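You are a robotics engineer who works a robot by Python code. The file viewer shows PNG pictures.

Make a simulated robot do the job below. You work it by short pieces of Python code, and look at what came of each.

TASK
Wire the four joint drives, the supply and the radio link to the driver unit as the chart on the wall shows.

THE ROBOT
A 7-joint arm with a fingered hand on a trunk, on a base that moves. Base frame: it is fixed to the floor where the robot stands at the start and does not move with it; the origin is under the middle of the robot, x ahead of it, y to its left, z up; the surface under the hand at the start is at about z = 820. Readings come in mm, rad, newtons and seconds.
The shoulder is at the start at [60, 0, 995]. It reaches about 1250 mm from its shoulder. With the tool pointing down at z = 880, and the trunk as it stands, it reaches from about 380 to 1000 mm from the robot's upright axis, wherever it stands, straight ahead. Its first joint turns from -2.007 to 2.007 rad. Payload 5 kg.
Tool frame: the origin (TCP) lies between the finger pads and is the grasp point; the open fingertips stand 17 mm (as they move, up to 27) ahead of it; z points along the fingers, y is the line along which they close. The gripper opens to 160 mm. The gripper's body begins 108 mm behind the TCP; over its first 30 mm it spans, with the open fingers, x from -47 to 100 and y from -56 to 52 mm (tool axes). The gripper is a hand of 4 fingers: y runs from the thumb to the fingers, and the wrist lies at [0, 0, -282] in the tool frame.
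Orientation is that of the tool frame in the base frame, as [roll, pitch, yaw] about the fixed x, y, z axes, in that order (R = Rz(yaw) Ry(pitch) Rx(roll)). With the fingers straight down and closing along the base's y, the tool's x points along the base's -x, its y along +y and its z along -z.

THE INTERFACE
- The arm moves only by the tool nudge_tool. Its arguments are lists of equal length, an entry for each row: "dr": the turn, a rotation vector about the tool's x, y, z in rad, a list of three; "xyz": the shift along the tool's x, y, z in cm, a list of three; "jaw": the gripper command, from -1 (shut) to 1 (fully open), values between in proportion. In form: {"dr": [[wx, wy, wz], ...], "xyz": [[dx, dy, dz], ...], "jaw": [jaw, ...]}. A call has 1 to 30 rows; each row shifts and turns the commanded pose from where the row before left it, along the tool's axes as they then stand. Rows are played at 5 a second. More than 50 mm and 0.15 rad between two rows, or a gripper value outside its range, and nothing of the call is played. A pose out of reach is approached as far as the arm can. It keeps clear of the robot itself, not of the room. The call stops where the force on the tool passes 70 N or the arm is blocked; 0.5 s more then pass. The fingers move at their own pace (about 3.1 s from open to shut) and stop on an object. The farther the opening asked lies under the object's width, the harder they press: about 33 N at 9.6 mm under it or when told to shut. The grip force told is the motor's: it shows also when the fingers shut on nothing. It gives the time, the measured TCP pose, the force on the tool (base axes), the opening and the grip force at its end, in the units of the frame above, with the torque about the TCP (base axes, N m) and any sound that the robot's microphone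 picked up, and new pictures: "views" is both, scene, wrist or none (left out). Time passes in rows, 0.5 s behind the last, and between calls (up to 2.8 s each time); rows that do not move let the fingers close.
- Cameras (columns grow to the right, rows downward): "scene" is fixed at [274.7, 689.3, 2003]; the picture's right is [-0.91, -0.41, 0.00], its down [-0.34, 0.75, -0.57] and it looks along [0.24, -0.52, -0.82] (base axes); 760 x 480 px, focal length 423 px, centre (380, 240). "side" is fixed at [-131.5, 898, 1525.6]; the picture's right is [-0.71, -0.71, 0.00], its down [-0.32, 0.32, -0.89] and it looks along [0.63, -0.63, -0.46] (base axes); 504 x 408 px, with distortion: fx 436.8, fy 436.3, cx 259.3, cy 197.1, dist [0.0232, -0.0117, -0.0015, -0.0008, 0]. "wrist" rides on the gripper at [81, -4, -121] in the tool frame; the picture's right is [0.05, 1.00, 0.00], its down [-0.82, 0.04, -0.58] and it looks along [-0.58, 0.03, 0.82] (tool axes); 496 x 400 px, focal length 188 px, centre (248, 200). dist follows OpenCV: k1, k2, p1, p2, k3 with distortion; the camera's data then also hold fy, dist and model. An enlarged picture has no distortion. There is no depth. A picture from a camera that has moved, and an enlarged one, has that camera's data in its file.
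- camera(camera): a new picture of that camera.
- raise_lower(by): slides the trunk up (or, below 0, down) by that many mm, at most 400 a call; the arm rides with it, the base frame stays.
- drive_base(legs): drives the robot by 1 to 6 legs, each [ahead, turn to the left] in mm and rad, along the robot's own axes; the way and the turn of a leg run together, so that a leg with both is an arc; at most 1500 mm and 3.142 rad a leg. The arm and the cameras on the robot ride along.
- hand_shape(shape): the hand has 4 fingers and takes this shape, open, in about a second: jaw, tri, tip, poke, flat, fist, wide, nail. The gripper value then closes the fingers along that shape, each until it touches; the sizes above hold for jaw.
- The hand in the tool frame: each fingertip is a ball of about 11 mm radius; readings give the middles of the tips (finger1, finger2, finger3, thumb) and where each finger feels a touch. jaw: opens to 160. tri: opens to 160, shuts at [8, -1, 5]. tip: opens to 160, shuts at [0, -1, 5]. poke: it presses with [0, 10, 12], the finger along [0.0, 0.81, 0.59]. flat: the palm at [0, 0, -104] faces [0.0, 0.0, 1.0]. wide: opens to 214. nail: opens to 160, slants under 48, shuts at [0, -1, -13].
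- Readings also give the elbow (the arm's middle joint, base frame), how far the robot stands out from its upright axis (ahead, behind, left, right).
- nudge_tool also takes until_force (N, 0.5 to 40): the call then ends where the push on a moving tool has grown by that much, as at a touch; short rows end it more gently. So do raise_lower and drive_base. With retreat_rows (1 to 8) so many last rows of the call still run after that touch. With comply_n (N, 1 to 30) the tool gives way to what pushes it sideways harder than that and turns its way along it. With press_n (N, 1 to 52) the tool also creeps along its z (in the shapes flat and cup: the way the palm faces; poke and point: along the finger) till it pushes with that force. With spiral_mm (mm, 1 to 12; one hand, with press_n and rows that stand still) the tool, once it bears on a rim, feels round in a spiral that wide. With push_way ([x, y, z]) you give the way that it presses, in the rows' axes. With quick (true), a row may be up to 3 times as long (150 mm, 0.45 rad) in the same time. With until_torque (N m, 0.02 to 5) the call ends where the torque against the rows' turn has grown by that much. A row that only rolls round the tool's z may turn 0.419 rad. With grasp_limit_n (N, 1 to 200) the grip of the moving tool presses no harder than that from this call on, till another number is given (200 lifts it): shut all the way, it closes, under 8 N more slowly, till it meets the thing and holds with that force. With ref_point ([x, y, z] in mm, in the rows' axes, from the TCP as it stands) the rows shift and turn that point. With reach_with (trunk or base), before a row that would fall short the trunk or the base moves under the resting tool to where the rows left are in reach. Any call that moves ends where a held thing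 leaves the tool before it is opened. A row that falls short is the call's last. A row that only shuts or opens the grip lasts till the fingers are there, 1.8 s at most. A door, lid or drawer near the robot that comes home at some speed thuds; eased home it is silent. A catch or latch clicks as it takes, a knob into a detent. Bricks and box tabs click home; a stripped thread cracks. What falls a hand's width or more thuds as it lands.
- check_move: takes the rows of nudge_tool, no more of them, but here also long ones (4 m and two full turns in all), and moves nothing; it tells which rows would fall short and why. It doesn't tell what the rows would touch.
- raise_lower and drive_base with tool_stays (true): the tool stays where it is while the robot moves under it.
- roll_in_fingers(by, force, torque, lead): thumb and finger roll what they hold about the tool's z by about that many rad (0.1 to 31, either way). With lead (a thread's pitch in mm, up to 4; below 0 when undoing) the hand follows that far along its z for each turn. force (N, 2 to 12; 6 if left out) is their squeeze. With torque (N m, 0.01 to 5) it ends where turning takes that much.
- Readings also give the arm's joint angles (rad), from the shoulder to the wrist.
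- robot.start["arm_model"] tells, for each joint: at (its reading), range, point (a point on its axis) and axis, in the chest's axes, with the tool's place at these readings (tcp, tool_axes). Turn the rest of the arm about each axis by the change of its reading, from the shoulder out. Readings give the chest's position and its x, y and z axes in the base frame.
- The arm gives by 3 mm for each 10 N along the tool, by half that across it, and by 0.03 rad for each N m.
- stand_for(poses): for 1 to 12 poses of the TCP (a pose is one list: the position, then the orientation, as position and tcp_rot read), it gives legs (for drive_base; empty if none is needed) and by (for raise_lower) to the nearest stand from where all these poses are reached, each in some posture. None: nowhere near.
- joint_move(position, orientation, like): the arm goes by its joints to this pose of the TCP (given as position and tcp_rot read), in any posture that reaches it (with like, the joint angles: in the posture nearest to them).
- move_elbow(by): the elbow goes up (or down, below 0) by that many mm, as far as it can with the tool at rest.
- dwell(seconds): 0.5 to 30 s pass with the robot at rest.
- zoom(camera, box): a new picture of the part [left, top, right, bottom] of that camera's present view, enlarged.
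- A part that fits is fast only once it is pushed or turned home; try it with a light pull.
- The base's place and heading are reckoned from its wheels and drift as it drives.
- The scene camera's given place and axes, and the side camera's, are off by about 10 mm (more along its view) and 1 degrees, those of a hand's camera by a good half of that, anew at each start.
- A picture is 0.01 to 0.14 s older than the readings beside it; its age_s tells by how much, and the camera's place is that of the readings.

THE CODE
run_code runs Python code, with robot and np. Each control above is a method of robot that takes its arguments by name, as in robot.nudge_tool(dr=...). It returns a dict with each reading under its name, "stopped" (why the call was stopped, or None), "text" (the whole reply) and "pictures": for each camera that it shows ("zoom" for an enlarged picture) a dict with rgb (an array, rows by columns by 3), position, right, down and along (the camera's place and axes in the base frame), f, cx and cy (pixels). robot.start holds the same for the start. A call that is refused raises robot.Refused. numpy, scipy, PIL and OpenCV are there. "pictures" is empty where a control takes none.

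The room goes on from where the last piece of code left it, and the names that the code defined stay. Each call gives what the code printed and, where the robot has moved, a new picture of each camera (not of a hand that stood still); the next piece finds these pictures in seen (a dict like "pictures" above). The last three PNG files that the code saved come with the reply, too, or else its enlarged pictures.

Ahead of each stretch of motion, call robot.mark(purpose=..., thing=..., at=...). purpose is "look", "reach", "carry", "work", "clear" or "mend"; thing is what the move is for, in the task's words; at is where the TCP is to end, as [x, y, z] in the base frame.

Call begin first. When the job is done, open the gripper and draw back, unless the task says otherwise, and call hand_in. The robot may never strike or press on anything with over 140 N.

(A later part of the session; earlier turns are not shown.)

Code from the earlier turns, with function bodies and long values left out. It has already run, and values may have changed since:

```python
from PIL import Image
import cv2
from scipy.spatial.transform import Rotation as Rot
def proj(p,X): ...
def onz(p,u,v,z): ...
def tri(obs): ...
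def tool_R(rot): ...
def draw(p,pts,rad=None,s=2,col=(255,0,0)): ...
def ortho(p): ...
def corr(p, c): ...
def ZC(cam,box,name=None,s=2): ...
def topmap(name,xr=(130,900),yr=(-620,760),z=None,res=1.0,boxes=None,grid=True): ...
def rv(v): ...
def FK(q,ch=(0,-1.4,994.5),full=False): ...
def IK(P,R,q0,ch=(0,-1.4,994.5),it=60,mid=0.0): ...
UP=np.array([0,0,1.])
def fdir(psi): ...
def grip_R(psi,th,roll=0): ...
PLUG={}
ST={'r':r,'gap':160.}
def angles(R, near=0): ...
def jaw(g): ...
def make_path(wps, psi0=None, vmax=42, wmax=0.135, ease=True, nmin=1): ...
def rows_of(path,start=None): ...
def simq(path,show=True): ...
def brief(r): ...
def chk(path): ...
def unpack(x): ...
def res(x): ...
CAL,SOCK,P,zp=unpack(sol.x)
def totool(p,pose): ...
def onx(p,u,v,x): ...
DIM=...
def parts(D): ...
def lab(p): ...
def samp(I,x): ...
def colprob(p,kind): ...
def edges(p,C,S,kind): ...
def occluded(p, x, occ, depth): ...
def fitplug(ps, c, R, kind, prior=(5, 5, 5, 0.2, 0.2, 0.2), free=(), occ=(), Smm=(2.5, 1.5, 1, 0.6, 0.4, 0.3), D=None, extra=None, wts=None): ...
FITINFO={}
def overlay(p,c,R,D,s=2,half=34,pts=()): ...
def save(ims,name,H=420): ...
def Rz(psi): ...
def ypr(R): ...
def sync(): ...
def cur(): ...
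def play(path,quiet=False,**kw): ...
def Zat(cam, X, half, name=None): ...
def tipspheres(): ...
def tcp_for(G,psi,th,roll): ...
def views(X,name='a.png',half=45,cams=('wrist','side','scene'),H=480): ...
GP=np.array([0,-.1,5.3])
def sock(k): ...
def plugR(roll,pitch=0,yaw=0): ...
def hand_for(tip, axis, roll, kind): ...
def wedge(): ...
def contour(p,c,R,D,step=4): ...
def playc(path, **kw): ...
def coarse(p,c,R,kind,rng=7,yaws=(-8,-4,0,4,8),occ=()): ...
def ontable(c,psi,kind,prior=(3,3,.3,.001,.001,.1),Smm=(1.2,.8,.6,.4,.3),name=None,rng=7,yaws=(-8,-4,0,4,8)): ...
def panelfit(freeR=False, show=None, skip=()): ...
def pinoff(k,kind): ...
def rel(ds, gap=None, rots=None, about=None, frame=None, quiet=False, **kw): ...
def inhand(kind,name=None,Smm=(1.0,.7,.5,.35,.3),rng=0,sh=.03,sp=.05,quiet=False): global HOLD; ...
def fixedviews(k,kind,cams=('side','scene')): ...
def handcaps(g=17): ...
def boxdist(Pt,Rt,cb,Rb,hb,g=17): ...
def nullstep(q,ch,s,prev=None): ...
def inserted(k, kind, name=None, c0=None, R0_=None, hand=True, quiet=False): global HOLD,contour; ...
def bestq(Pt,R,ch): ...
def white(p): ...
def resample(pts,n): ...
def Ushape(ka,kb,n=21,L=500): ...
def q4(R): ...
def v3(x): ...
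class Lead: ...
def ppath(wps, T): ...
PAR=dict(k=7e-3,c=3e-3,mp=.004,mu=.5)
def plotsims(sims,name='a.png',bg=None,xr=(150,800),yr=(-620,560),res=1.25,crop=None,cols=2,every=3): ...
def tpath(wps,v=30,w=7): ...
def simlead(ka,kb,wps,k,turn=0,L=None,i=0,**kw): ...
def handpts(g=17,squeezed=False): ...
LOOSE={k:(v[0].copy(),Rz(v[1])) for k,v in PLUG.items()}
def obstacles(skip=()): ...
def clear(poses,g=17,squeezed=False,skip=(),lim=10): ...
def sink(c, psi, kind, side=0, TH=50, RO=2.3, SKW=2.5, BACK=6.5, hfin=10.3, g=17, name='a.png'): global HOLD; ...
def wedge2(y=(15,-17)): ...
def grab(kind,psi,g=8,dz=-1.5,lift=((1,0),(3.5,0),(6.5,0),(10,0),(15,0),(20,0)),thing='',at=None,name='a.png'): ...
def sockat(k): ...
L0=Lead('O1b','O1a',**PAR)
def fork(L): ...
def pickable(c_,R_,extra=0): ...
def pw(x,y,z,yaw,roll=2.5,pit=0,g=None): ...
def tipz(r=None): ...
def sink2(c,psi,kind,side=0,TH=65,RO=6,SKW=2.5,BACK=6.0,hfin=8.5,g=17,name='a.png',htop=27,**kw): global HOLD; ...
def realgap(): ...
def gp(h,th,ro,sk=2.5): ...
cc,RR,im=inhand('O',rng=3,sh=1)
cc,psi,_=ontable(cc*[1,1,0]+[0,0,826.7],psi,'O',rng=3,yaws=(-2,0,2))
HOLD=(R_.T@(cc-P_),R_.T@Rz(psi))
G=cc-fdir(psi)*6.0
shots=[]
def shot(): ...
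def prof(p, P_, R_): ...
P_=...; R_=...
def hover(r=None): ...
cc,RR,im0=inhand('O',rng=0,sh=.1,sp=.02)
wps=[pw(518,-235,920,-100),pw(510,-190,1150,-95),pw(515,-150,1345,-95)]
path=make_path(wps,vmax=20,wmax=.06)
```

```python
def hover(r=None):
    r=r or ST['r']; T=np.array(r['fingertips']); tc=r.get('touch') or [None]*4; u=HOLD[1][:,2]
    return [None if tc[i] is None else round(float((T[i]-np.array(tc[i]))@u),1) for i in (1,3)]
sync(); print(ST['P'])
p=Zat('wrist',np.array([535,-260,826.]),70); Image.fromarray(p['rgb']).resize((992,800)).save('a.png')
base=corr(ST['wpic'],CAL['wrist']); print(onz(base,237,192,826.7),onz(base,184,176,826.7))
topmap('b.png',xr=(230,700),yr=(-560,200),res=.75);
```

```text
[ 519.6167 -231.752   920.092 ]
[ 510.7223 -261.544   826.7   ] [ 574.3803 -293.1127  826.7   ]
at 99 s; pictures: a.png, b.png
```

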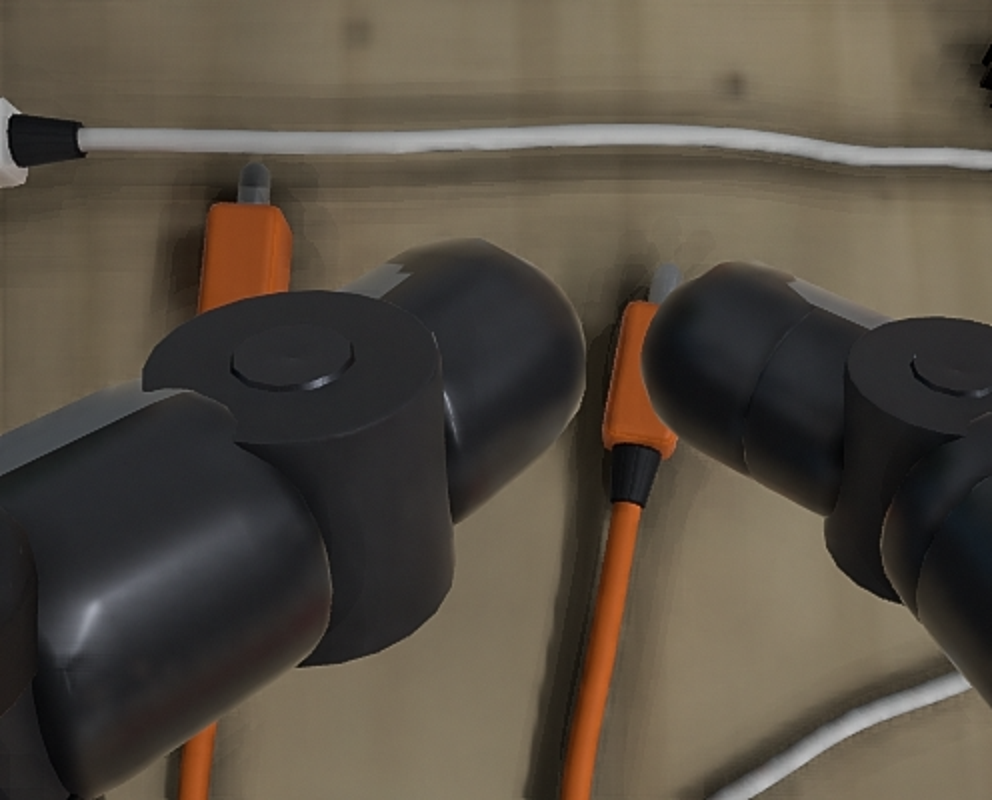

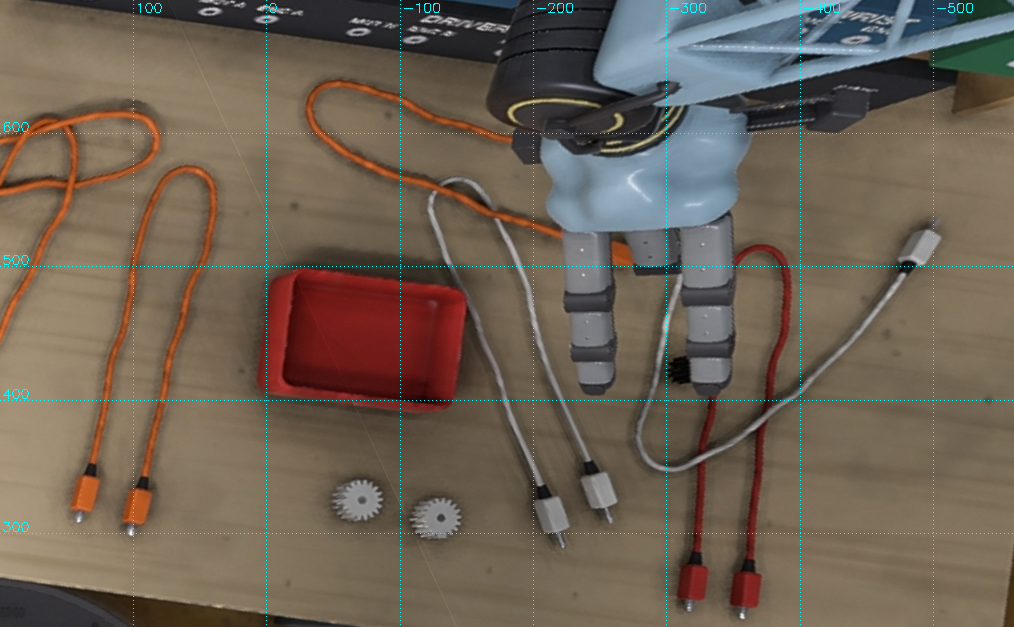

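```python
c,psi,im=ontable(np.array([510.7,-261.5,826.7]),-110,'O',rng=9)
ca,psia,im2=ontable(np.array([575.5,-292,826.7]),-100,'O',rng=4)
save([im,im2],'a.png',450)
LOOSE['O1a']=(ca,Rz(psia))
for hd in (-95,-90,-85,-80,-75):
  for TH_,RO_ in ((55,4),(62,6)):
    G=ca-fdir(psia)*5; G[2]=820.2+19.5
    pose=(tcp_for(G,hd,TH_,RO_),grip_R(hd,TH_,RO_))
    print(hd,TH_,RO_,clear([pose],g=12,lim=10))
G=c-fdir(psi)*6.5; G[2]=820.2+14.3
pose=(tcp_for(G,psi-2.5,52,2),grip_R(psi-2.5,52,2)); print(clear([pose],lim=10), pose[0]+pose[1]@[-30,124,-14])
```

```text
on table [ 507.63 -259.23  826.75] [-109.1    0.    -0. ]
on table [ 574.87 -288.08  826.66] [-100.1   -0.     0. ]
-95 55 4 {'table/f3': 3.7, 'table/tnail': 4.2, 'table/ftip': 9.8, 'table/ttip': 6.2, 'panel/tprox': -13.2, 'panel/tMCP': -13.8, 'panel/palm': 3.4, 'panel/tmid': -11.2, 'motors/tprox': 8.8, 'motors/tMCP': 8.2, 'dEDboot/tnail': 6.3, 'dEDboot/ttip': 7.9, 'O1a/ftip': 1.9, 'O1a/ttip': 0.6}
-95 62 6 {'table/f3': 4.1, 'table/tDIP': 8.5, 'table/tnail': 4.4, 'table/ttip': 5.5, 'panel/tprox': -13.3, 'panel/tMCP': -14.3, 'panel/palm': 1.9, 'panel/tmid': -11.3, 'motors/tprox': 8.7, 'motors/tMCP': 7.7, 'dEDboot/tnail': 5.7, 'dEDboot/ttip': 8.0, 'O1a/ftip': 2.2, 'O1a/ttip': 0.2}
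-90 55 4 {'table/f3': 3.7, 'table/tnail': 4.2, 'table/ftip': 9.8, 'table/ttip': 6.2, 'panel/tprox': -8.5, 'panel/tMCP': -9.5, 'panel/tmid': -6.5, 'dEDboot/tnail': 6.9, 'dEDboot/ttip': 9.4, 'O1a/ftip': 1.7, 'O1a/ttip': 0.3}
-90 62 6 {'table/f3': 4.1, 'table/tDIP': 8.5, 'table/tnail': 4.4, 'table/ttip': 5.5, 'panel/tprox': -8.3, 'panel/tMCP': -9.5, 'panel/tmid': -6.3, 'dEDboot/tnail': 6.4, 'dEDboot/ttip': 9.6, 'O1a/ftip': 2.0, 'O1a/ttip': -0.0}
-85 55 4 {'table/f3': 3.7, 'table/tnail': 4.2, 'table/ftip': 9.8, 'table/ttip': 6.2, 'panel/tprox': -3.3, 'panel/tMCP': -4.8, 'panel/tmid': -1.3, 'dEDboot/tnail': 8.1, 'O1a/ftip': 1.4, 'O1a/ttip': -0.0}
-85 62 6 {'table/f3': 4.1, 'table/tDIP': 8.5, 'table/tnail': 4.4, 'table/ttip': 5.5, 'panel/tprox': -2.9, 'panel/tMCP': -4.4, 'panel/tmid': -0.9, 'dEDboot/tnail': 7.7, 'O1a/ftip': 1.7, 'O1a/ttip': -0.4}
-80 55 4 {'table/f3': 3.7, 'table/tnail': 4.2, 'table/ftip': 9.8, 'table/ttip': 6.2, 'panel/tprox': 2.1, 'panel/tMCP': 0.3, 'panel/tmid': 4.1, 'dEDboot/tnail': 9.7, 'O1a/ftip': 1.0, 'O1a/ttip': -0.5}
-80 62 6 {'table/f3': 4.1, 'table/tDIP': 8.5, 'table/tnail': 4.4, 'table/ttip': 5.5, 'panel/tprox': 2.9, 'panel/tMCP': 1.1, 'panel/tmid': 4.9, 'dEDboot/tnail': 9.4, 'O1a/ftip': 1.4, 'O1a/ttip': -0.9}
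-75 55 4 {'table/f3': 3.7, 'table/tnail': 4.2, 'table/ftip': 9.8, 'table/ttip': 6.2, 'panel/tprox': 7.9, 'panel/tMCP': 5.7, 'panel/tmid': 9.9, 'O1a/ftip': 0.5, 'O1a/ttip': -1.1}
-75 62 6 {'table/f3': 4.1, 'table/tDIP': 8.5, 'table/tnail': 4.4, 'table/ttip': 5.5, 'panel/tprox': 9.1, 'panel/tMCP': 6.9, 'O1a/ftip': 0.9, 'O1a/ttip': -1.5}
{'table/tDIP': 9.8, 'table/tnail': -0.8, 'table/f3': -4.1, 'table/ftip': 4.0, 'table/ttip': 1.6, 'tray/f3': 5.3} [ 406.4383 -175.984   827.0801]
at 99 s; pictures: a.png
```

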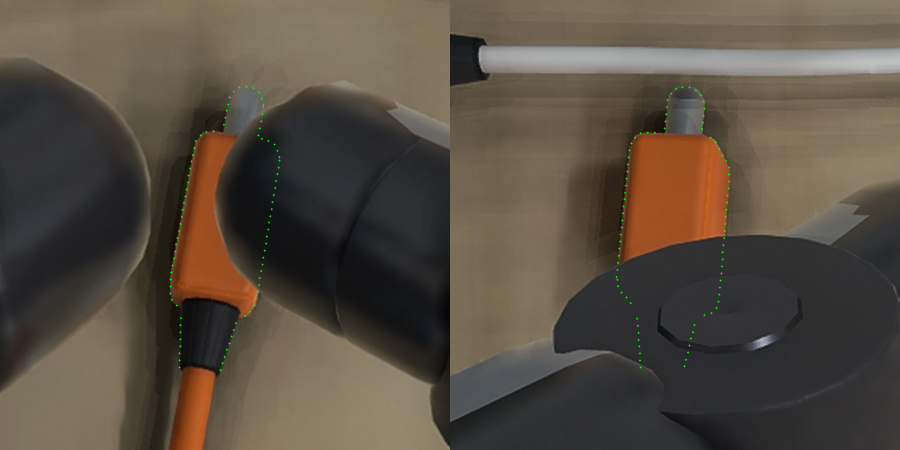

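```python
robot.mark(purpose='mend',thing='orange plug that slipped out',at=[511,-252,840])
def above(c,psi,h=40,TH=52,RO=2.5,SKW=2.5,BACK=7.5,g=17):
    G=c-fdir(psi)*BACK; G[2]=820.2+h
    return (tcp_for(G,psi-SKW,TH,RO),psi-SKW,TH,RO,g)
path=make_path([above(c,psi,40,SKW=-4)],vmax=22)
path=[(p_,r_,17) for p_,r_,_ in path]
r=play(path)
c,psi,im=ontable(c*[1,1,0]+[0,0,826.7],psi,'O',rng=6)
ca,psia,im2=ontable(ca*[1,1,0]+[0,0,826.7],psia,'O',rng=5)
save([im,im2],'a.png',450)
```

```text
t 100.3 P [ 510.  -248.1  861.3] ang [-104.9   51.8    2.3] F [0.3, 0.2, -0.3] T [-0.02, -0.04, 0.01] gap 15.8 grip 0.0 stop None
    fingertips: [[29.3, 122.9, -12.9], [-0.1, 19.4, 6.1], [-30.8, 121.7, -11.7], [0.1, -21.4, 4.0]]
    joint angles: [0.113, 1.072, 0.047, 2.042, 1.787, -0.953, 1.497]
    elbow: [518.3, -48.0, 1494.0]
    joints allow a turn about the tool's z of: [2.269, -4.538]
    off aim [-0.92  0.4  -1.89] [-0.01 -0.21  0.  ]
on table [ 508.53 -259.36  826.5 ] [-109.1    0.     0. ]
on table [ 575.41 -288.09  826.31] [-99.9  -0.    0. ]
at 100 s; pictures: scene, wrist, side, a.png
```

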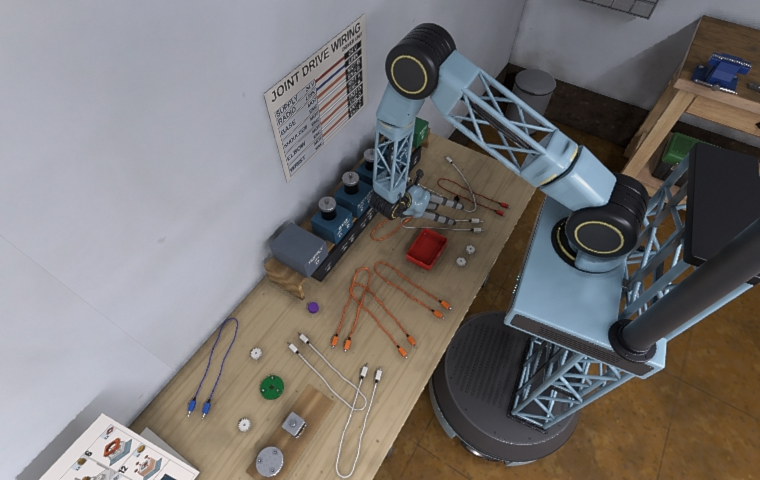

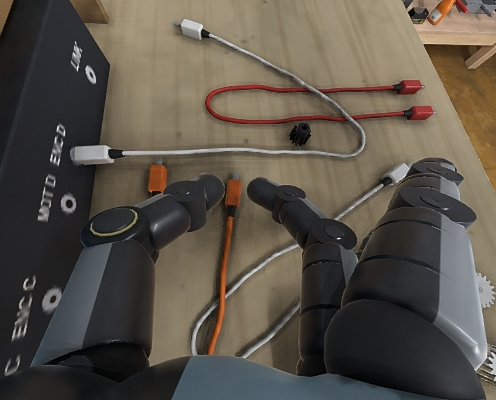

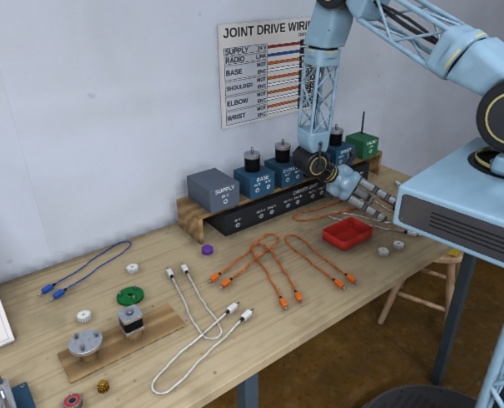

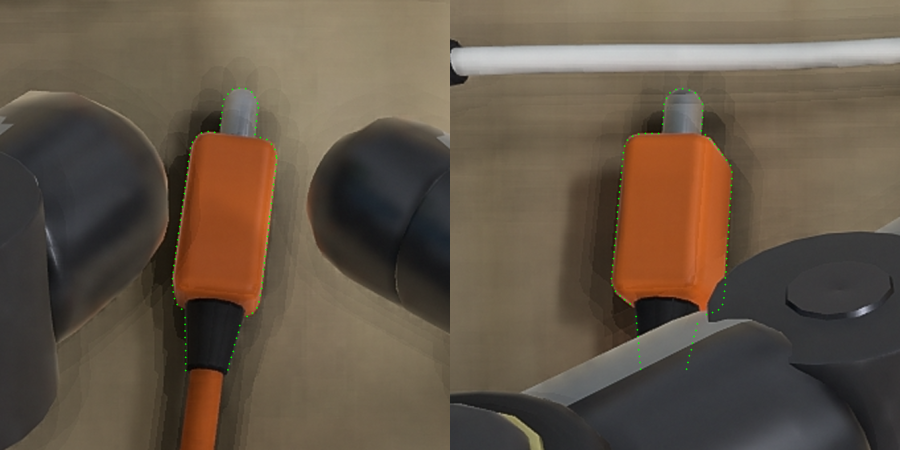

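```python
def gpose(Gxy,h,psi,th,ro):
    G=np.array([Gxy[0],Gxy[1],820.2+h]); return tcp_for(G,psi,th,ro),grip_R(psi,th,ro)
def shallow(c,psi,kind,SKW=0,BACK=7.5,side=0,TH=52,RO=-1,hfin=9.4,N=2,g=17):
    global HOLD
    left=np.cross(UP,fdir(psi)); G=c-fdir(psi)*BACK; sg=np.clip(side,-1.3,1.3); hd=psi-SKW
    P_,R_=cur(); top,Rt=gpose(G+left*sg,27,hd,TH,RO+2.5); w=Rot.from_matrix(R_.T@Rt).as_rotvec(); n=max(1,int(np.ceil(max(np.linalg.norm(top-P_)/14,np.linalg.norm(w)/.08))))
    path=[(P_+(top-P_)*(i+1)/n,R_@rv(w*(i+1)/n),g) for i in range(n)]
    path+=[(*gpose(G+left*l,h,hd,TH,RO+dr),gg) for h,l,dr,gg in ((20,sg,1.5,g),(15.5,(sg+side)/2,.7,g),(12,side,0,g),(hfin,side,0,g),(hfin,side,0,g),(hfin,side,0,6),(hfin,side,0,6),(hfin,side,0,6))]
    r=play(path,grasp_limit_n=N); ST['cmd']=path[-1][:2]; ST['G']=(G+left*side,hd,TH); tipz()
    P_,R_=cur(); c1=c+left*side
    p=Zat('wrist',c1,36); occ=tipspheres(); c0,R0_=coarse(p,c1,Rz(psi),kind,rng=4,occ=occ,yaws=(-6,-3,0,3,6))
    cc,RR,_=fitplug([p],c0,R0_,kind,prior=(3,3,.5,.003,.003,.1),occ=occ,Smm=(1,.7,.5,.35,.3))
    HOLD=(R_.T@(cc-P_),R_.T@RR); print('plug',cc.round(1),ypr(RR).round(1),'tool c',HOLD[0].round(2),'h by touch',hover()); wedge2()
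    return overlay(p,cc,RR,DIM[kind])
im0=shallow(c,psi,'O',SKW=-4)
save([im0],'a.png',450)
```

```text
t 102.9 P [ 514.3 -248.1  840.2] ang [-104.6   51.     1.6] F [2.3, -2.6, 15.4] T [0.84, 1.53, 0.08] gap 11.2 grip 1.8 stop None
    mean force: [3.57, -3.17, 15.72]
    fingertips: [[30.2, 118.0, -9.1], [0.1, 15.6, 6.3], [-29.9, 125.8, -16.4], [-0.2, -17.6, 3.7]]
    touch: [-, [-0.9, 6.4, 6.5], [-37.1, 125.5, -10.7], [-4.4, -15.4, 13.2]]
    joint angles: [0.11, 1.115, 0.04, 2.016, 1.759, -0.929, 1.529]
    elbow: [524.5, -52.0, 1477.5]
    joints allow a turn about the tool's z of: [1.396, -4.538]
    off aim [0.54 0.14 5.37] [1.46 2.47 0.34]
   tip heights f1 50.9 f2 14.6 f3 8.9 thumb 15.0
plug [ 509.3 -259.   826.9] [-106.8    0.1   -0. ] tool c [-1.65 -0.06 15.99] h by touch [1.2, 9.1]
   over top: finger 1.4 thumb 1.8 | from front: 19.2 21.9
at 103 s; pictures: scene, wrist, side, a.png
```

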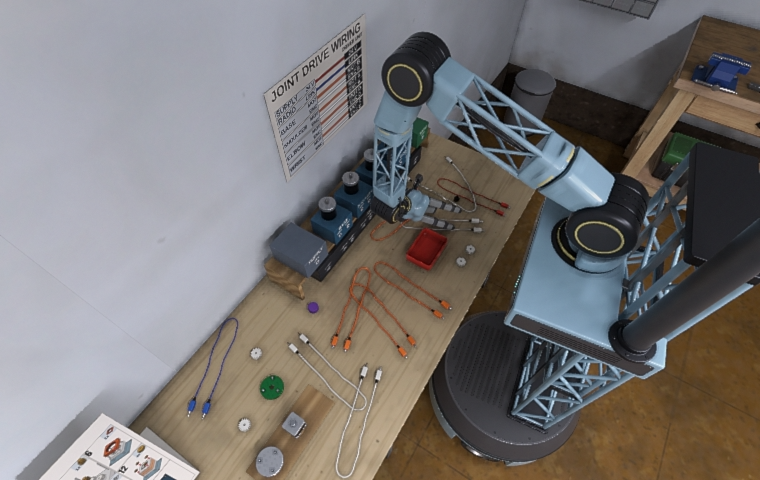

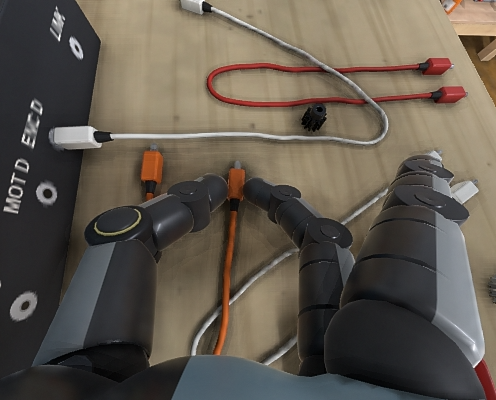

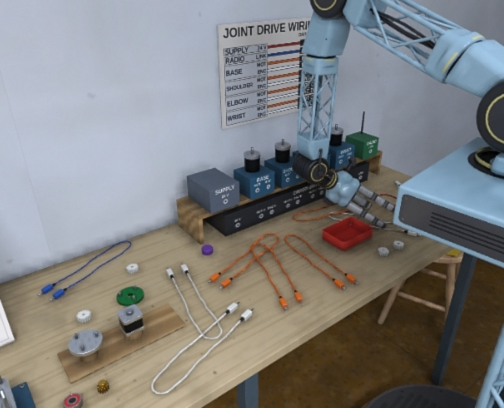

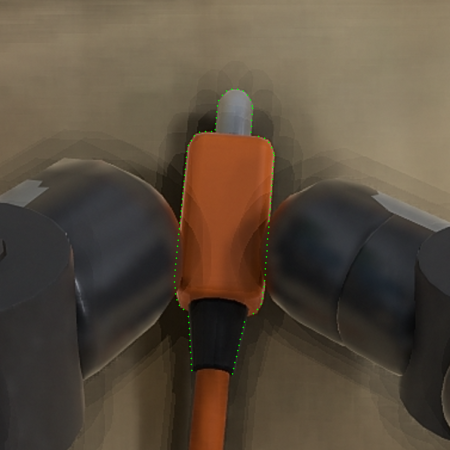

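```python
def hop(A,hdA,top=13,fr=(.04,.23,.5,.77,.95,1),hs=(20,27,31.5,31.5,31,29),TH2=61,RO2=6,depth=7.5,kind='O'):
    global HOLD
    G,hd,TH=ST['G']; A=np.array([A[0],A[1],G[2]]); path=[(*gpose(G,13.5,hd,TH,.5),6)]
    for i,(f_,h) in enumerate(zip(fr,hs)): path.append((*gpose(G+(A-G)*f_,h+(top-13)*(i>0),hd+(hdA-hd)*f_,TH,2.5 if i==0 else 3),6))
    h0=top+14.6
    for h,a in ((h0-1.6,.1),(h0-depth*.55,.35),(h0-depth*.88,.7),(h0-depth,1),(h0-depth,1)): path.append((*gpose(A,h,hdA,TH+(TH2-TH)*a,3+(RO2-3)*a),6))
    print(clear(path[2:],g=12,skip=('table',),lim=3))
    r=playc(path); tipz(); ST['G']=(A,hdA,TH2); ST['RO']=RO2; ST['h']=h0-depth
    P_,R_=cur(); psi=angles(R_,hdA)[0]; c1=P_+R_@GP+fdir(psi)*7.5; c1[2]=820.2+top+6.5
    p=Zat('wrist',c1,36); occ=tipspheres(); c0,R0_=coarse(p,c1,Rz(psi),kind,rng=4,occ=occ,yaws=(-6,-3,0,3,6))
    cc,RR,_=fitplug([p],c0,R0_,kind,prior=(3,3,.5,.02,.02,.1),occ=occ,Smm=(1,.7,.5,.35,.3))
    HOLD=(R_.T@(cc-P_),R_.T@RR); print('plug',cc.round(1),ypr(RR).round(1),'tool c',HOLD[0].round(2),'h by touch',hover()); wedge2()
    return overlay(p,cc,RR,DIM[kind])
LOOSE['O1a']=(ca,Rz(psia))
robot.mark(purpose='mend',thing='orange plug: rest it on its twin to grip its flat sides',at=[576,-276,844])
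im=hop(ca-fdir(psia)*8,-76)
save([im],'a.png',500)
```

```text
{'O1a/ttip': -0.5, 'O1a/ftip': 1.7}
t 105.8 P [ 576.3 -274.5  845.6] ang [-75.9  60.8   5.7] F [0.0, 0.5, -0.2] T [0.02, 0.01, -0.02] gap 10.6 grip 1.7 stop None
    fingertips: [[29.6, 115.5, -8.4], [-0.1, 15.7, 6.1], [-29.7, 115.6, -6.5], [0.5, -16.8, 4.4]]
    touch: [-, [1.4, 6.9, 6.3], -, [-0.6, -5.9, 4.3]]
    joint angles: [-0.019, 1.183, -0.091, 2.072, 1.285, -1.011, 1.607]
    elbow: [541.4, 6.4, 1444.2]
    joints allow a turn about the tool's z of: [1.92, -4.712]
   tip heights f1 66.3 f2 23.6 f3 13.8 thumb 21.7
plug [ 577.8 -286.7  839.8] [-77.5  -1.2  -0.7] tool c [ 1.11  0.2  13.34] h by touch [-0.4, -0.0]
   over top: finger -2.5 thumb -4.3 | from front: 19.4 22.1
at 106 s; pictures: scene, wrist, side, a.png
```

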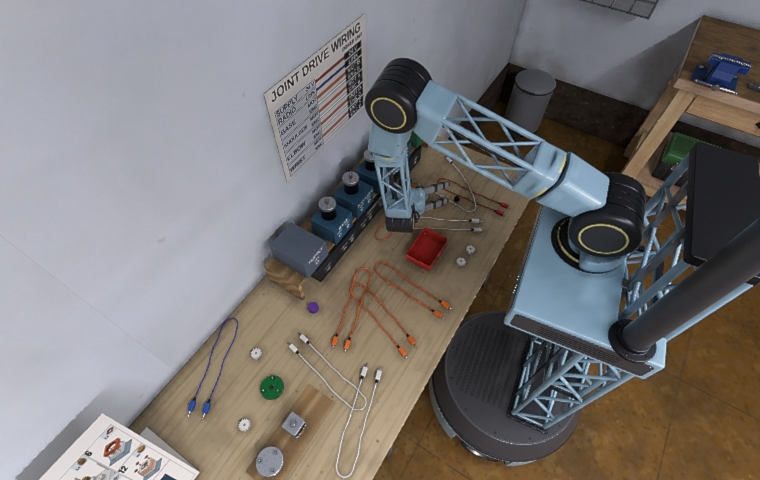

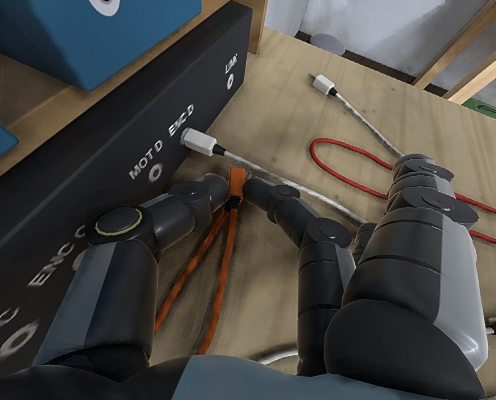

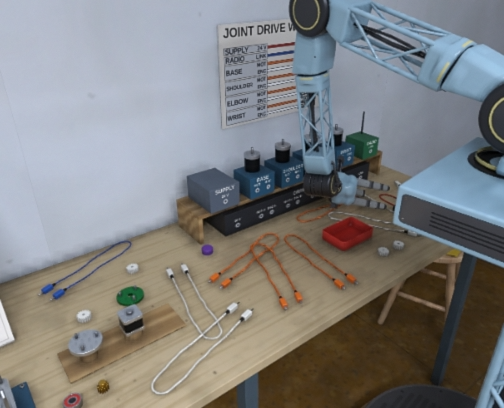

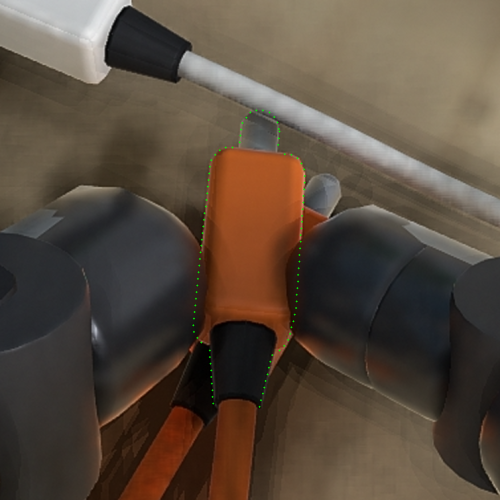

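```python
A,hd,TH=ST['G']
r=playc([(*gpose(A,h,hd,TH,6),6) for h in (18.8,17.9,17.9)]); tipz()
P_,R_=cur(); cc[2]=839.7; HOLD=(R_.T@(cc-P_),R_.T@RR if False else HOLD[1]) if False else HOLD
c1=P_+R_@HOLD[0]; c1[2]=839.8; HOLD=(R_.T@(c1-P_),HOLD[1])
robot.mark(purpose='carry',thing='orange lead, plug for driver MOT D',at=sockat('dMD'))
f_=fdir(hd)
r=playc([(*gpose(A,17.9,hd,TH,6),6)]*2+[(*gpose(A-f_*b,h,hd,TH,6),6) for b,h in ((2.5,19.5),(6,24),(9,32))],grasp_limit_n=12)
cc,RR,im=inhand('O',rng=2,sh=.2); print(hover()); wedge2(); save([im],'a.png',500)
```

```text
t 106.5 P [ 576.5 -277.   841.8] ang [-75.9  60.8   5.7] F [0.0, 0.4, 0.6] T [-0.01, -0.01, -0.01] gap 10.5 grip 1.6 stop None
    fingertips: [[30.0, 115.6, -6.4], [-0.1, 15.7, 6.1], [-29.7, 115.6, -6.5], [0.5, -16.8, 4.4]]
    touch: [-, [0.8, 6.4, 6.1], -, [-2.1, -7.1, 5.3]]
    joint angles: [-0.019, 1.189, -0.091, 2.068, 1.285, -1.009, 1.609]
    elbow: [537.3, 5.7, 1440.6]
    joints allow a turn about the tool's z of: [1.92, -4.712]
   tip heights f1 63.4 f2 21.2 f3 11.5 thumb 19.3
t 108.0 P [ 574.2 -267.1  855.6] ang [-75.9  60.7   6. ] F [0.4, 0.4, -0.3] T [0.0, -0.03, 0.0] gap 7.3 grip 3.4 stop None
    fingertips: [[29.5, 99.3, 2.3], [0.4, 13.3, 5.1], [-30.0, 100.8, 2.3], [-0.4, -15.4, 4.4]]
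    touch: [-, [0.9, 7.6, 5.9], -, [-0.8, -5.6, 4.0]]
    joint angles: [-0.028, 1.161, -0.086, 2.093, 1.3, -1.012, 1.595]
    elbow: [535.1, 9.5, 1451.9]
    joints allow a turn about the tool's z of: [1.92, -4.712]
plug [ 575.6 -280.1  852.1] ypr [-75.7  -1.9  -1.2] | tool c [ 3.14  0.5  12.04] tip [14.75  0.45 31.31] th_eff 58.9 skew 0.1
[0.5, -0.7]
   over top: finger -4.9 thumb -6.5 | from front: 19.7 21.5
at 108 s; pictures: scene, wrist, side, a.png
```

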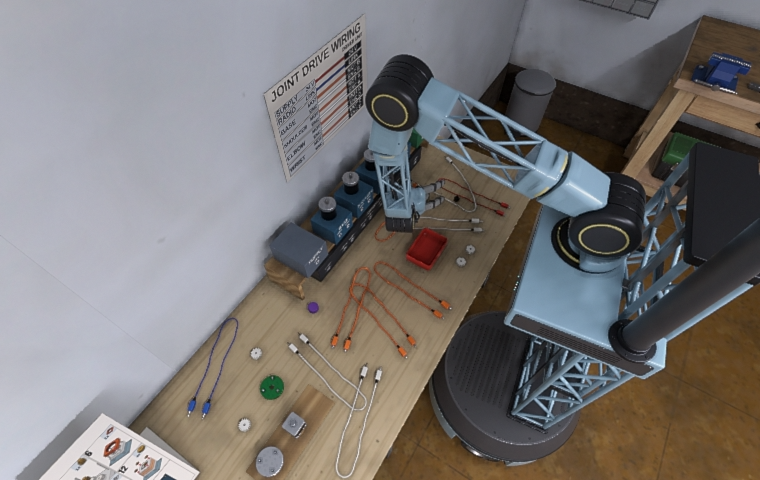

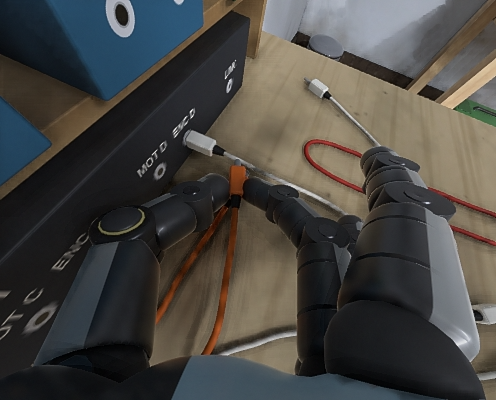

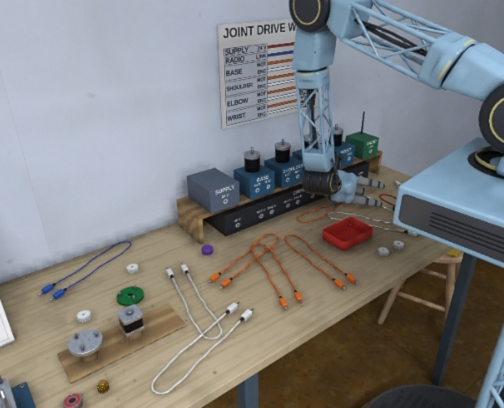

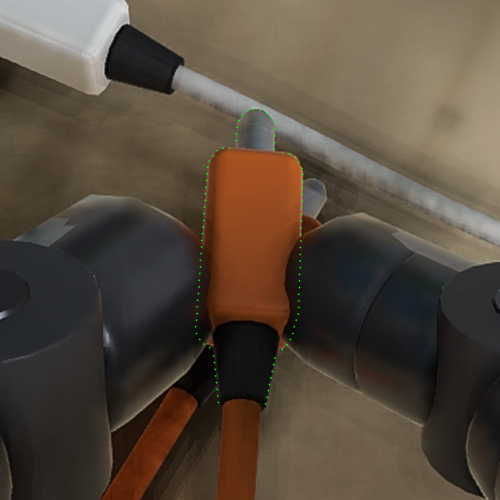

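```python
print(L0.keys if hasattr(L0,'keys') else None, L0.pose(0)[0].round(), L0.pose(1)[0].round())
L1=Lead('O1b','O1a',**PAR); L1.run(0,tpath([(*PLUG['O1b'][0],-99),(520,-265,840,-105),(575,-280,852,-76)]))
up=[(548,-240,930,-83),(520,-190,1150,-90)]
V={'h':up+[(500,-120,1345,-98),(480,-90,1345,-100),(480,-95,1250,-100),(510,-170,1080,-70),(565,-245,910,-20)],
   'h2':up+[(490,-110,1345,-98),(480,-95,1260,-100),(510,-170,1080,-70),(565,-245,910,-20)],
   'i':up+[(480,-80,1345,-95),(470,-60,1260,-95),(500,-160,1080,-65),(565,-245,910,-20)],
   'j':up+[(520,-60,1345,-85),(515,-40,1260,-80),(520,-150,1080,-50),(565,-245,910,-15)],
   'k':up+[(520,-100,1345,-80),(520,-90,1260,-70),(520,-170,1080,-40),(565,-245,910,-15)],
   'l':up+[(470,-150,1345,-95),(460,-140,1260,-95),(500,-190,1080,-65),(565,-245,910,-20)]}
sims=[]
for k,w in V.items():
    L=simlead('O1b','O1a',w,'dMD',L=fork(L1),v=22,w=4); sims.append((L,k))
plotsims(sims,crop=(200,-480),cols=3)
```

```text
('O1b', 'O1a') [ 530. -150. 1343.] [505. -82. 859.]
dMD free [ 598. -104.  830.] [-1. 14.  0.] {'tray': 0.076}
dMD free [590. -67. 830.] [16. 14. -0.] {'tray': 0.083}
dMD free [515.  50. 833.] [54. 25. 14.] {'tray': 0.185}
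dMD free [514.  52. 833.] [54. 25. 13.] {'tray': 0.155}
dMD free [546. -19. 830.] [52. 17.  0.] {'tray': 0.071}
dMD free [574. -90. 830.] [14. 19.  0.] {'tray': 0.072}
at 108 s; pictures: a.png
```

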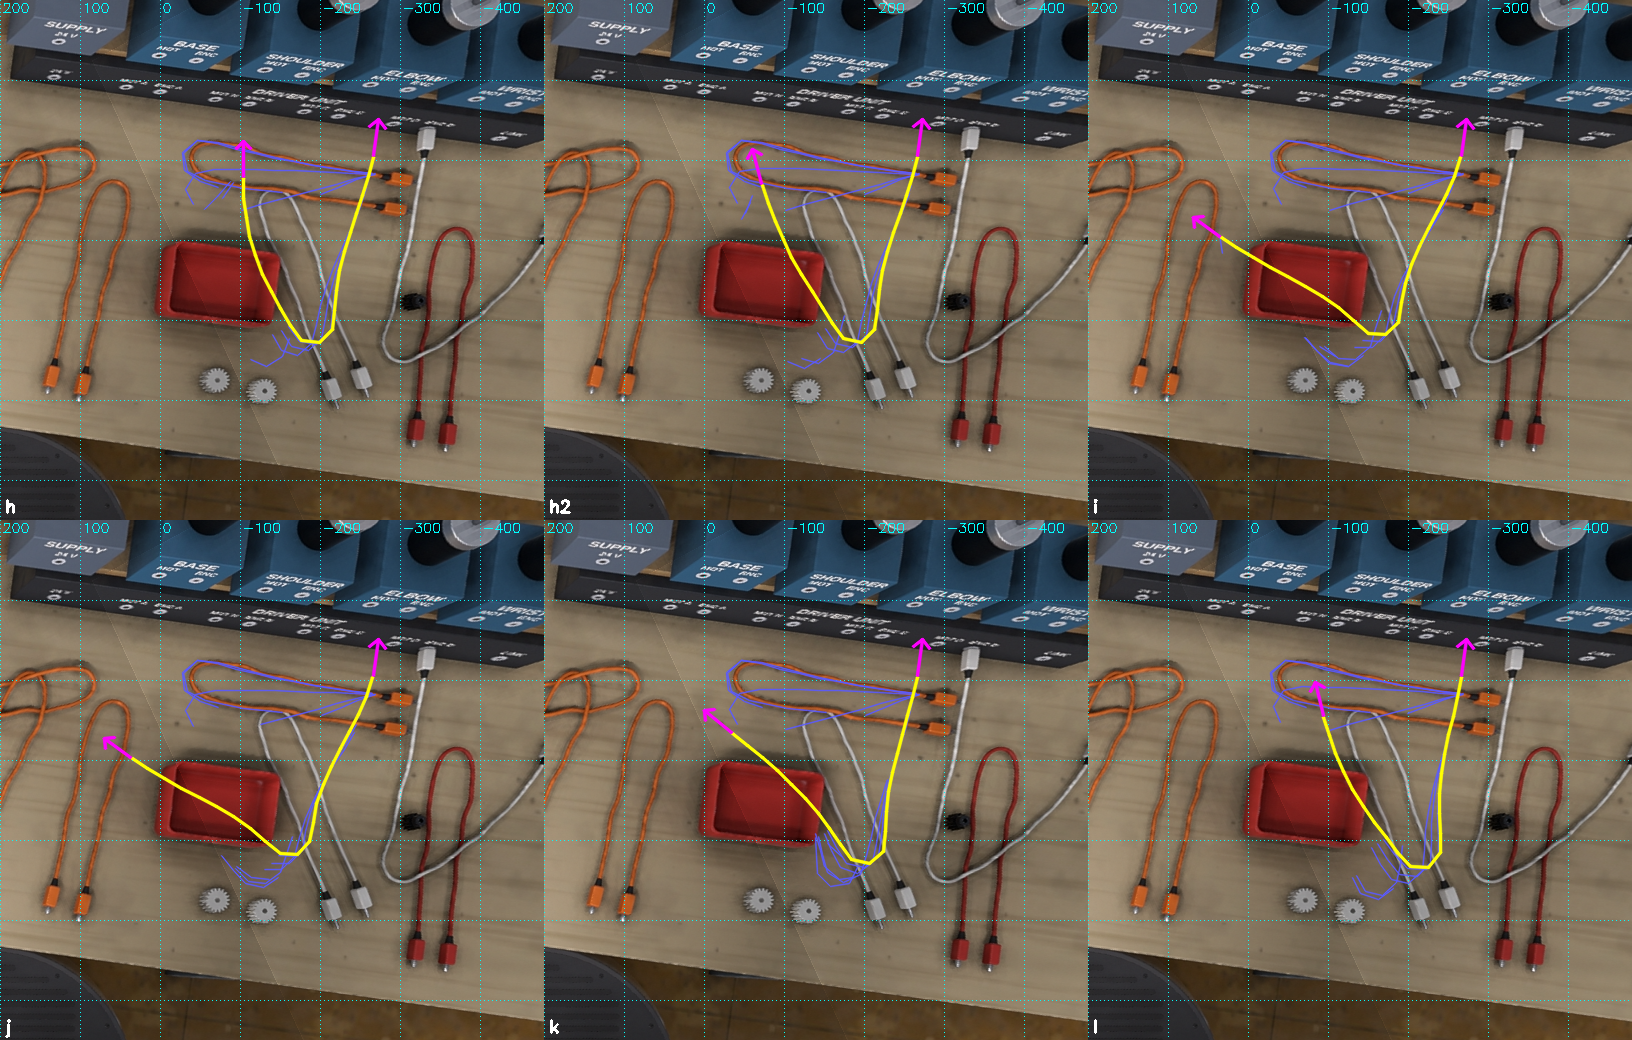

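```python
wps=[pw(548,-240,930,-83,5),pw(520,-190,1150,-90,3),pw(490,-112,1345,-98,3)]
path=make_path(wps,vmax=28,wmax=.08); print(len(path),clear(path,g=8,squeezed=True,skip=('table','O1a'),lim=10)); o=simq(path,show=False); print(o[-1].round(2),o[:,7].max())
r=play(path); print(hover())
if not r['stopped']:
    cc,RR,im=inhand('O',rng=2,sh=.2); save([im],'a.png',450)
```

```text
21 {}
[-0.23  0.17  0.06  2.15  2.25 -1.5   0.8   0.  ] 1.1610074785674744e-06
t 112.7 P [ 490.8  -98.4 1349.5] ang [-98.1  59.    3.1] F [-1.3, 0.4, -0.6] T [0.01, 0.01, -0.02] gap 7.4 grip 2.6 stop None
    fingertips: [[30.6, 112.9, -6.0], [-0.6, 13.9, 7.2], [-29.6, 112.0, -5.8], [-0.4, -15.4, 4.4]]
    touch: [-, [0.7, 7.0, 6.1], -, [-0.1, -5.1, 5.1]]
    joint angles: [-0.157, 0.175, 0.143, 2.154, 2.25, -1.517, 0.81]
    elbow: [184.0, 24.6, 1778.6]
    joints allow a turn about the tool's z of: [2.094, -3.84]
    off aim [-0.98  2.32  0.01] [-0.32  0.19  0.1 ]
[-1.1, -0.8]
plug [ 489.  -110.7 1346.1] ypr [-95.6  -6.6   3.6] | tool c [ 4.46  0.44 12.35] tip [18.13 -0.37 30.21] th_eff 52.6 skew 2.1
at 113 s; pictures: scene, wrist, side, a.png
```

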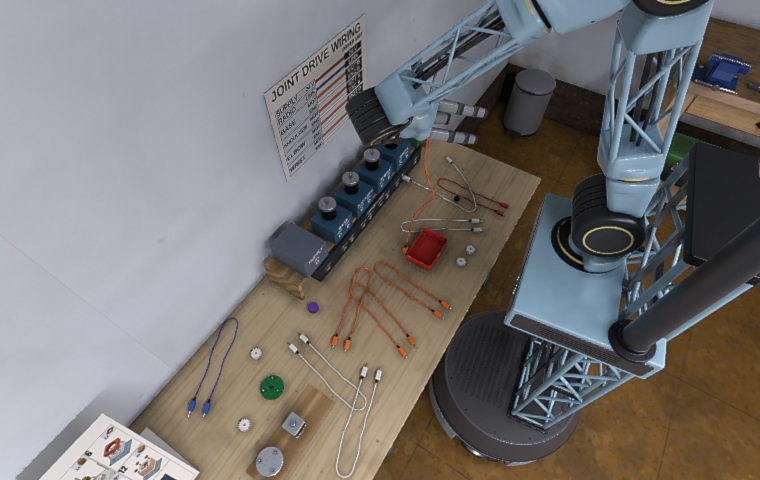

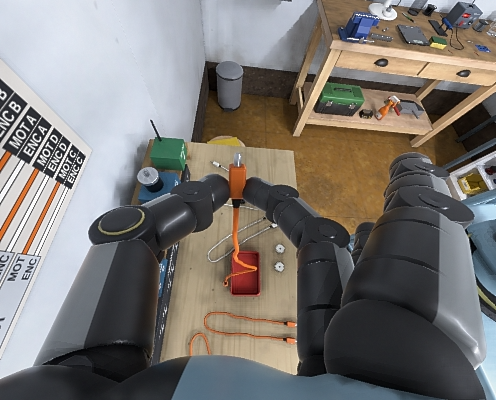

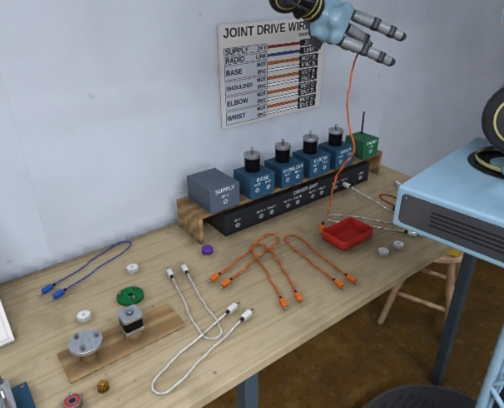

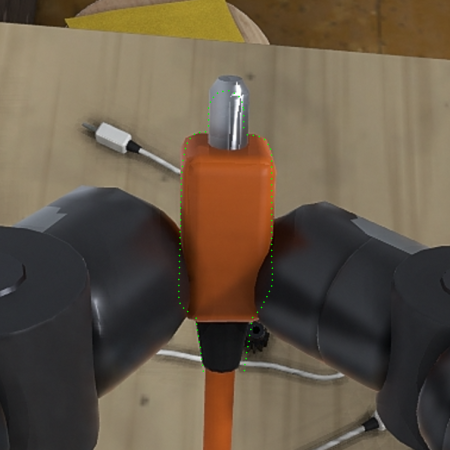

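```python
def pinchfit(kind,ths=range(-30,76,7),back=7.5,h=0.5,name=None):
    # plug pose in the hand for any pivot angle about the pinch
    global HOLD
    P_,R_=cur(); T=np.array(ST['r']['fingertips']); Gp=np.array([0,-.3,5.3]); p=Zat('wrist',P_+R_@Gp,40); occ=tipspheres(); best=None
    for th in ths:
        Rt=grip_R(0,th,0).T; c0=P_+R_@(Gp+Rt[:,0]*back-Rt[:,2]*h); R0_=R_@Rt
        c1,R1=coarse(p,c0,R0_,kind,rng=3,occ=occ,yaws=(-4,0,4)); Gw=P_+R_@Gp
        cc,RR,_=fitplug([p],c1,R1,kind,prior=(3,3,3,.03,.08,.1),occ=occ,Smm=(1.2,.7,.5,.35),extra=lambda c,R: np.array([((Gw-c)@R[:,2]-h)/.8,((c-Gw)@R[:,0]-back)/1.5]))
        _,C,E,wg,sc=FITINFO['obs'][0]; e=np.abs(((C[:,4:6]-E)*C[:,6:8]).sum(1))/sc; score=(wg*np.exp(-(e/.2)**2)).sum()/len(C)
        if best is None or score>best[0]: best=(score,cc,RR)
    score,cc,RR=best; HOLD=(R_.T@(cc-P_),R_.T@RR); ax=HOLD[1][:,0]
    print('score %.2f plug'%score,cc.round(1),'ypr',ypr(RR).round(1),'th_eff %.1f skew %.1f'%(np.degrees(np.arctan2(ax[2],ax[0])),np.degrees(np.arcsin(-ax[1]))),HOLD[0].round(1)); wedge2()
    return cc,RR,overlay(p,cc,RR,DIM[kind])
cc,RR,im=pinchfit('O')
ps=ZC('side',[270,0,430,130]); ps2=ZC('side',[280,150,400,250]); pc=ZC('scene',[360,190,470,275])
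save([im,ps['rgb']],'a.png',500); save([ps2['rgb'],pc['rgb']],'b.png',480)
```

```text
score 0.57 plug [ 489.4 -108.  1350. ] ypr [-94.4 -53.   -0.3] th_eff 6.2 skew -0.3 [6.5 0.6 8. ]
   over top: finger -4.2 thumb -4.6 | from front: 19.6 20.0
at 119 s; pictures: a.png, b.png
```

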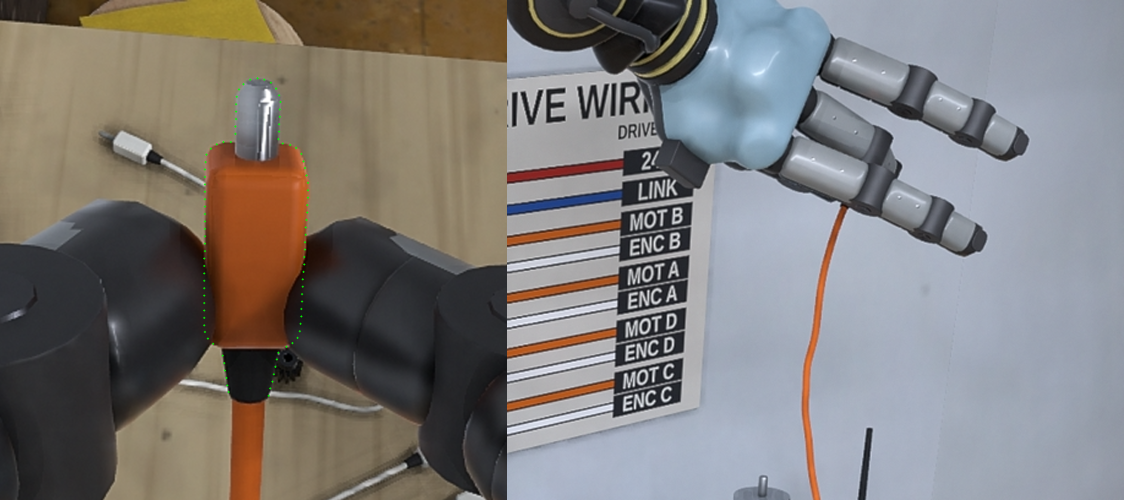

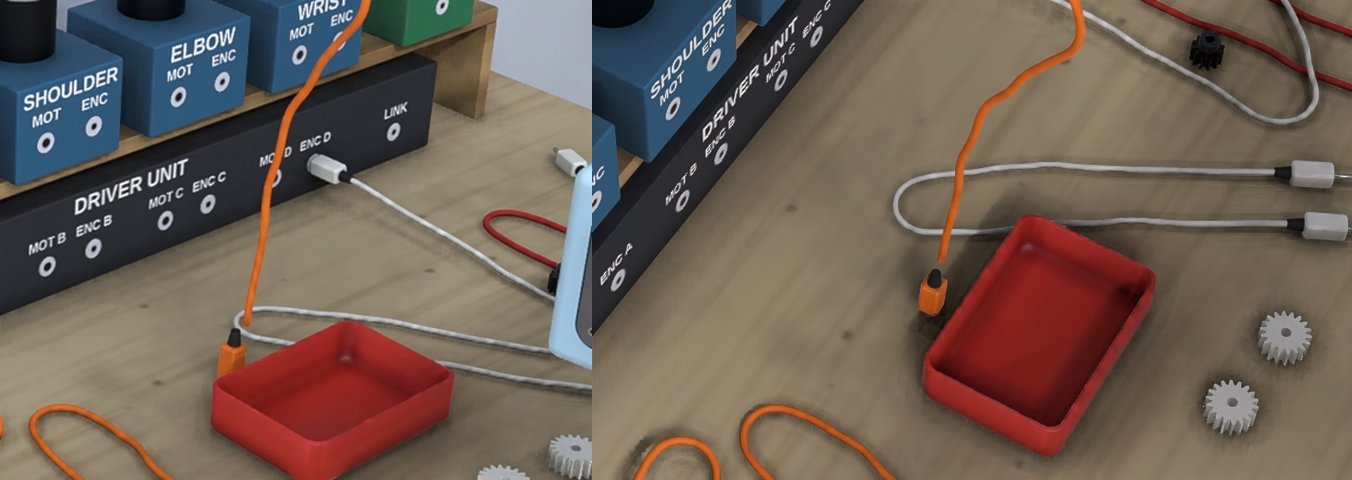

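```python
A_=onz(ps2,232*ps2['rgb'].shape[0]/480,358*ps2['rgb'].shape[0]/480,850)
s1=ps2['rgb'].shape[0]/480; s2=pc['rgb'].shape[0]/480; w1=ps2['rgb'].shape[1]/s1
def T2(a,b): return tri([(ps2,a[0]*s1,a[1]*s1),(pc,(b[0]-w1)*s2,b[1]*s2)])
try:
    print(T2((232,360),(932,297)),T2((235,331),(935,271)),T2((247,325),(942,262)))
except Exception as e: print(e)
views(np.array([505,-45,850.]),'a.png',half=45)
```

```text
(array([509.1676, -51.8805, 840.5974]), [np.float64(2.536036934189958), np.float64(2.5360369341901636)]) (array([511.1995, -56.7365, 859.1384]), [np.float64(3.2993655379178874), np.float64(3.2993655379177564)]) (array([508.8469, -64.0294, 861.0627]), [np.float64(2.167961835347989), np.float64(2.1679618353480516)])
at 122 s; pictures: a.png
```

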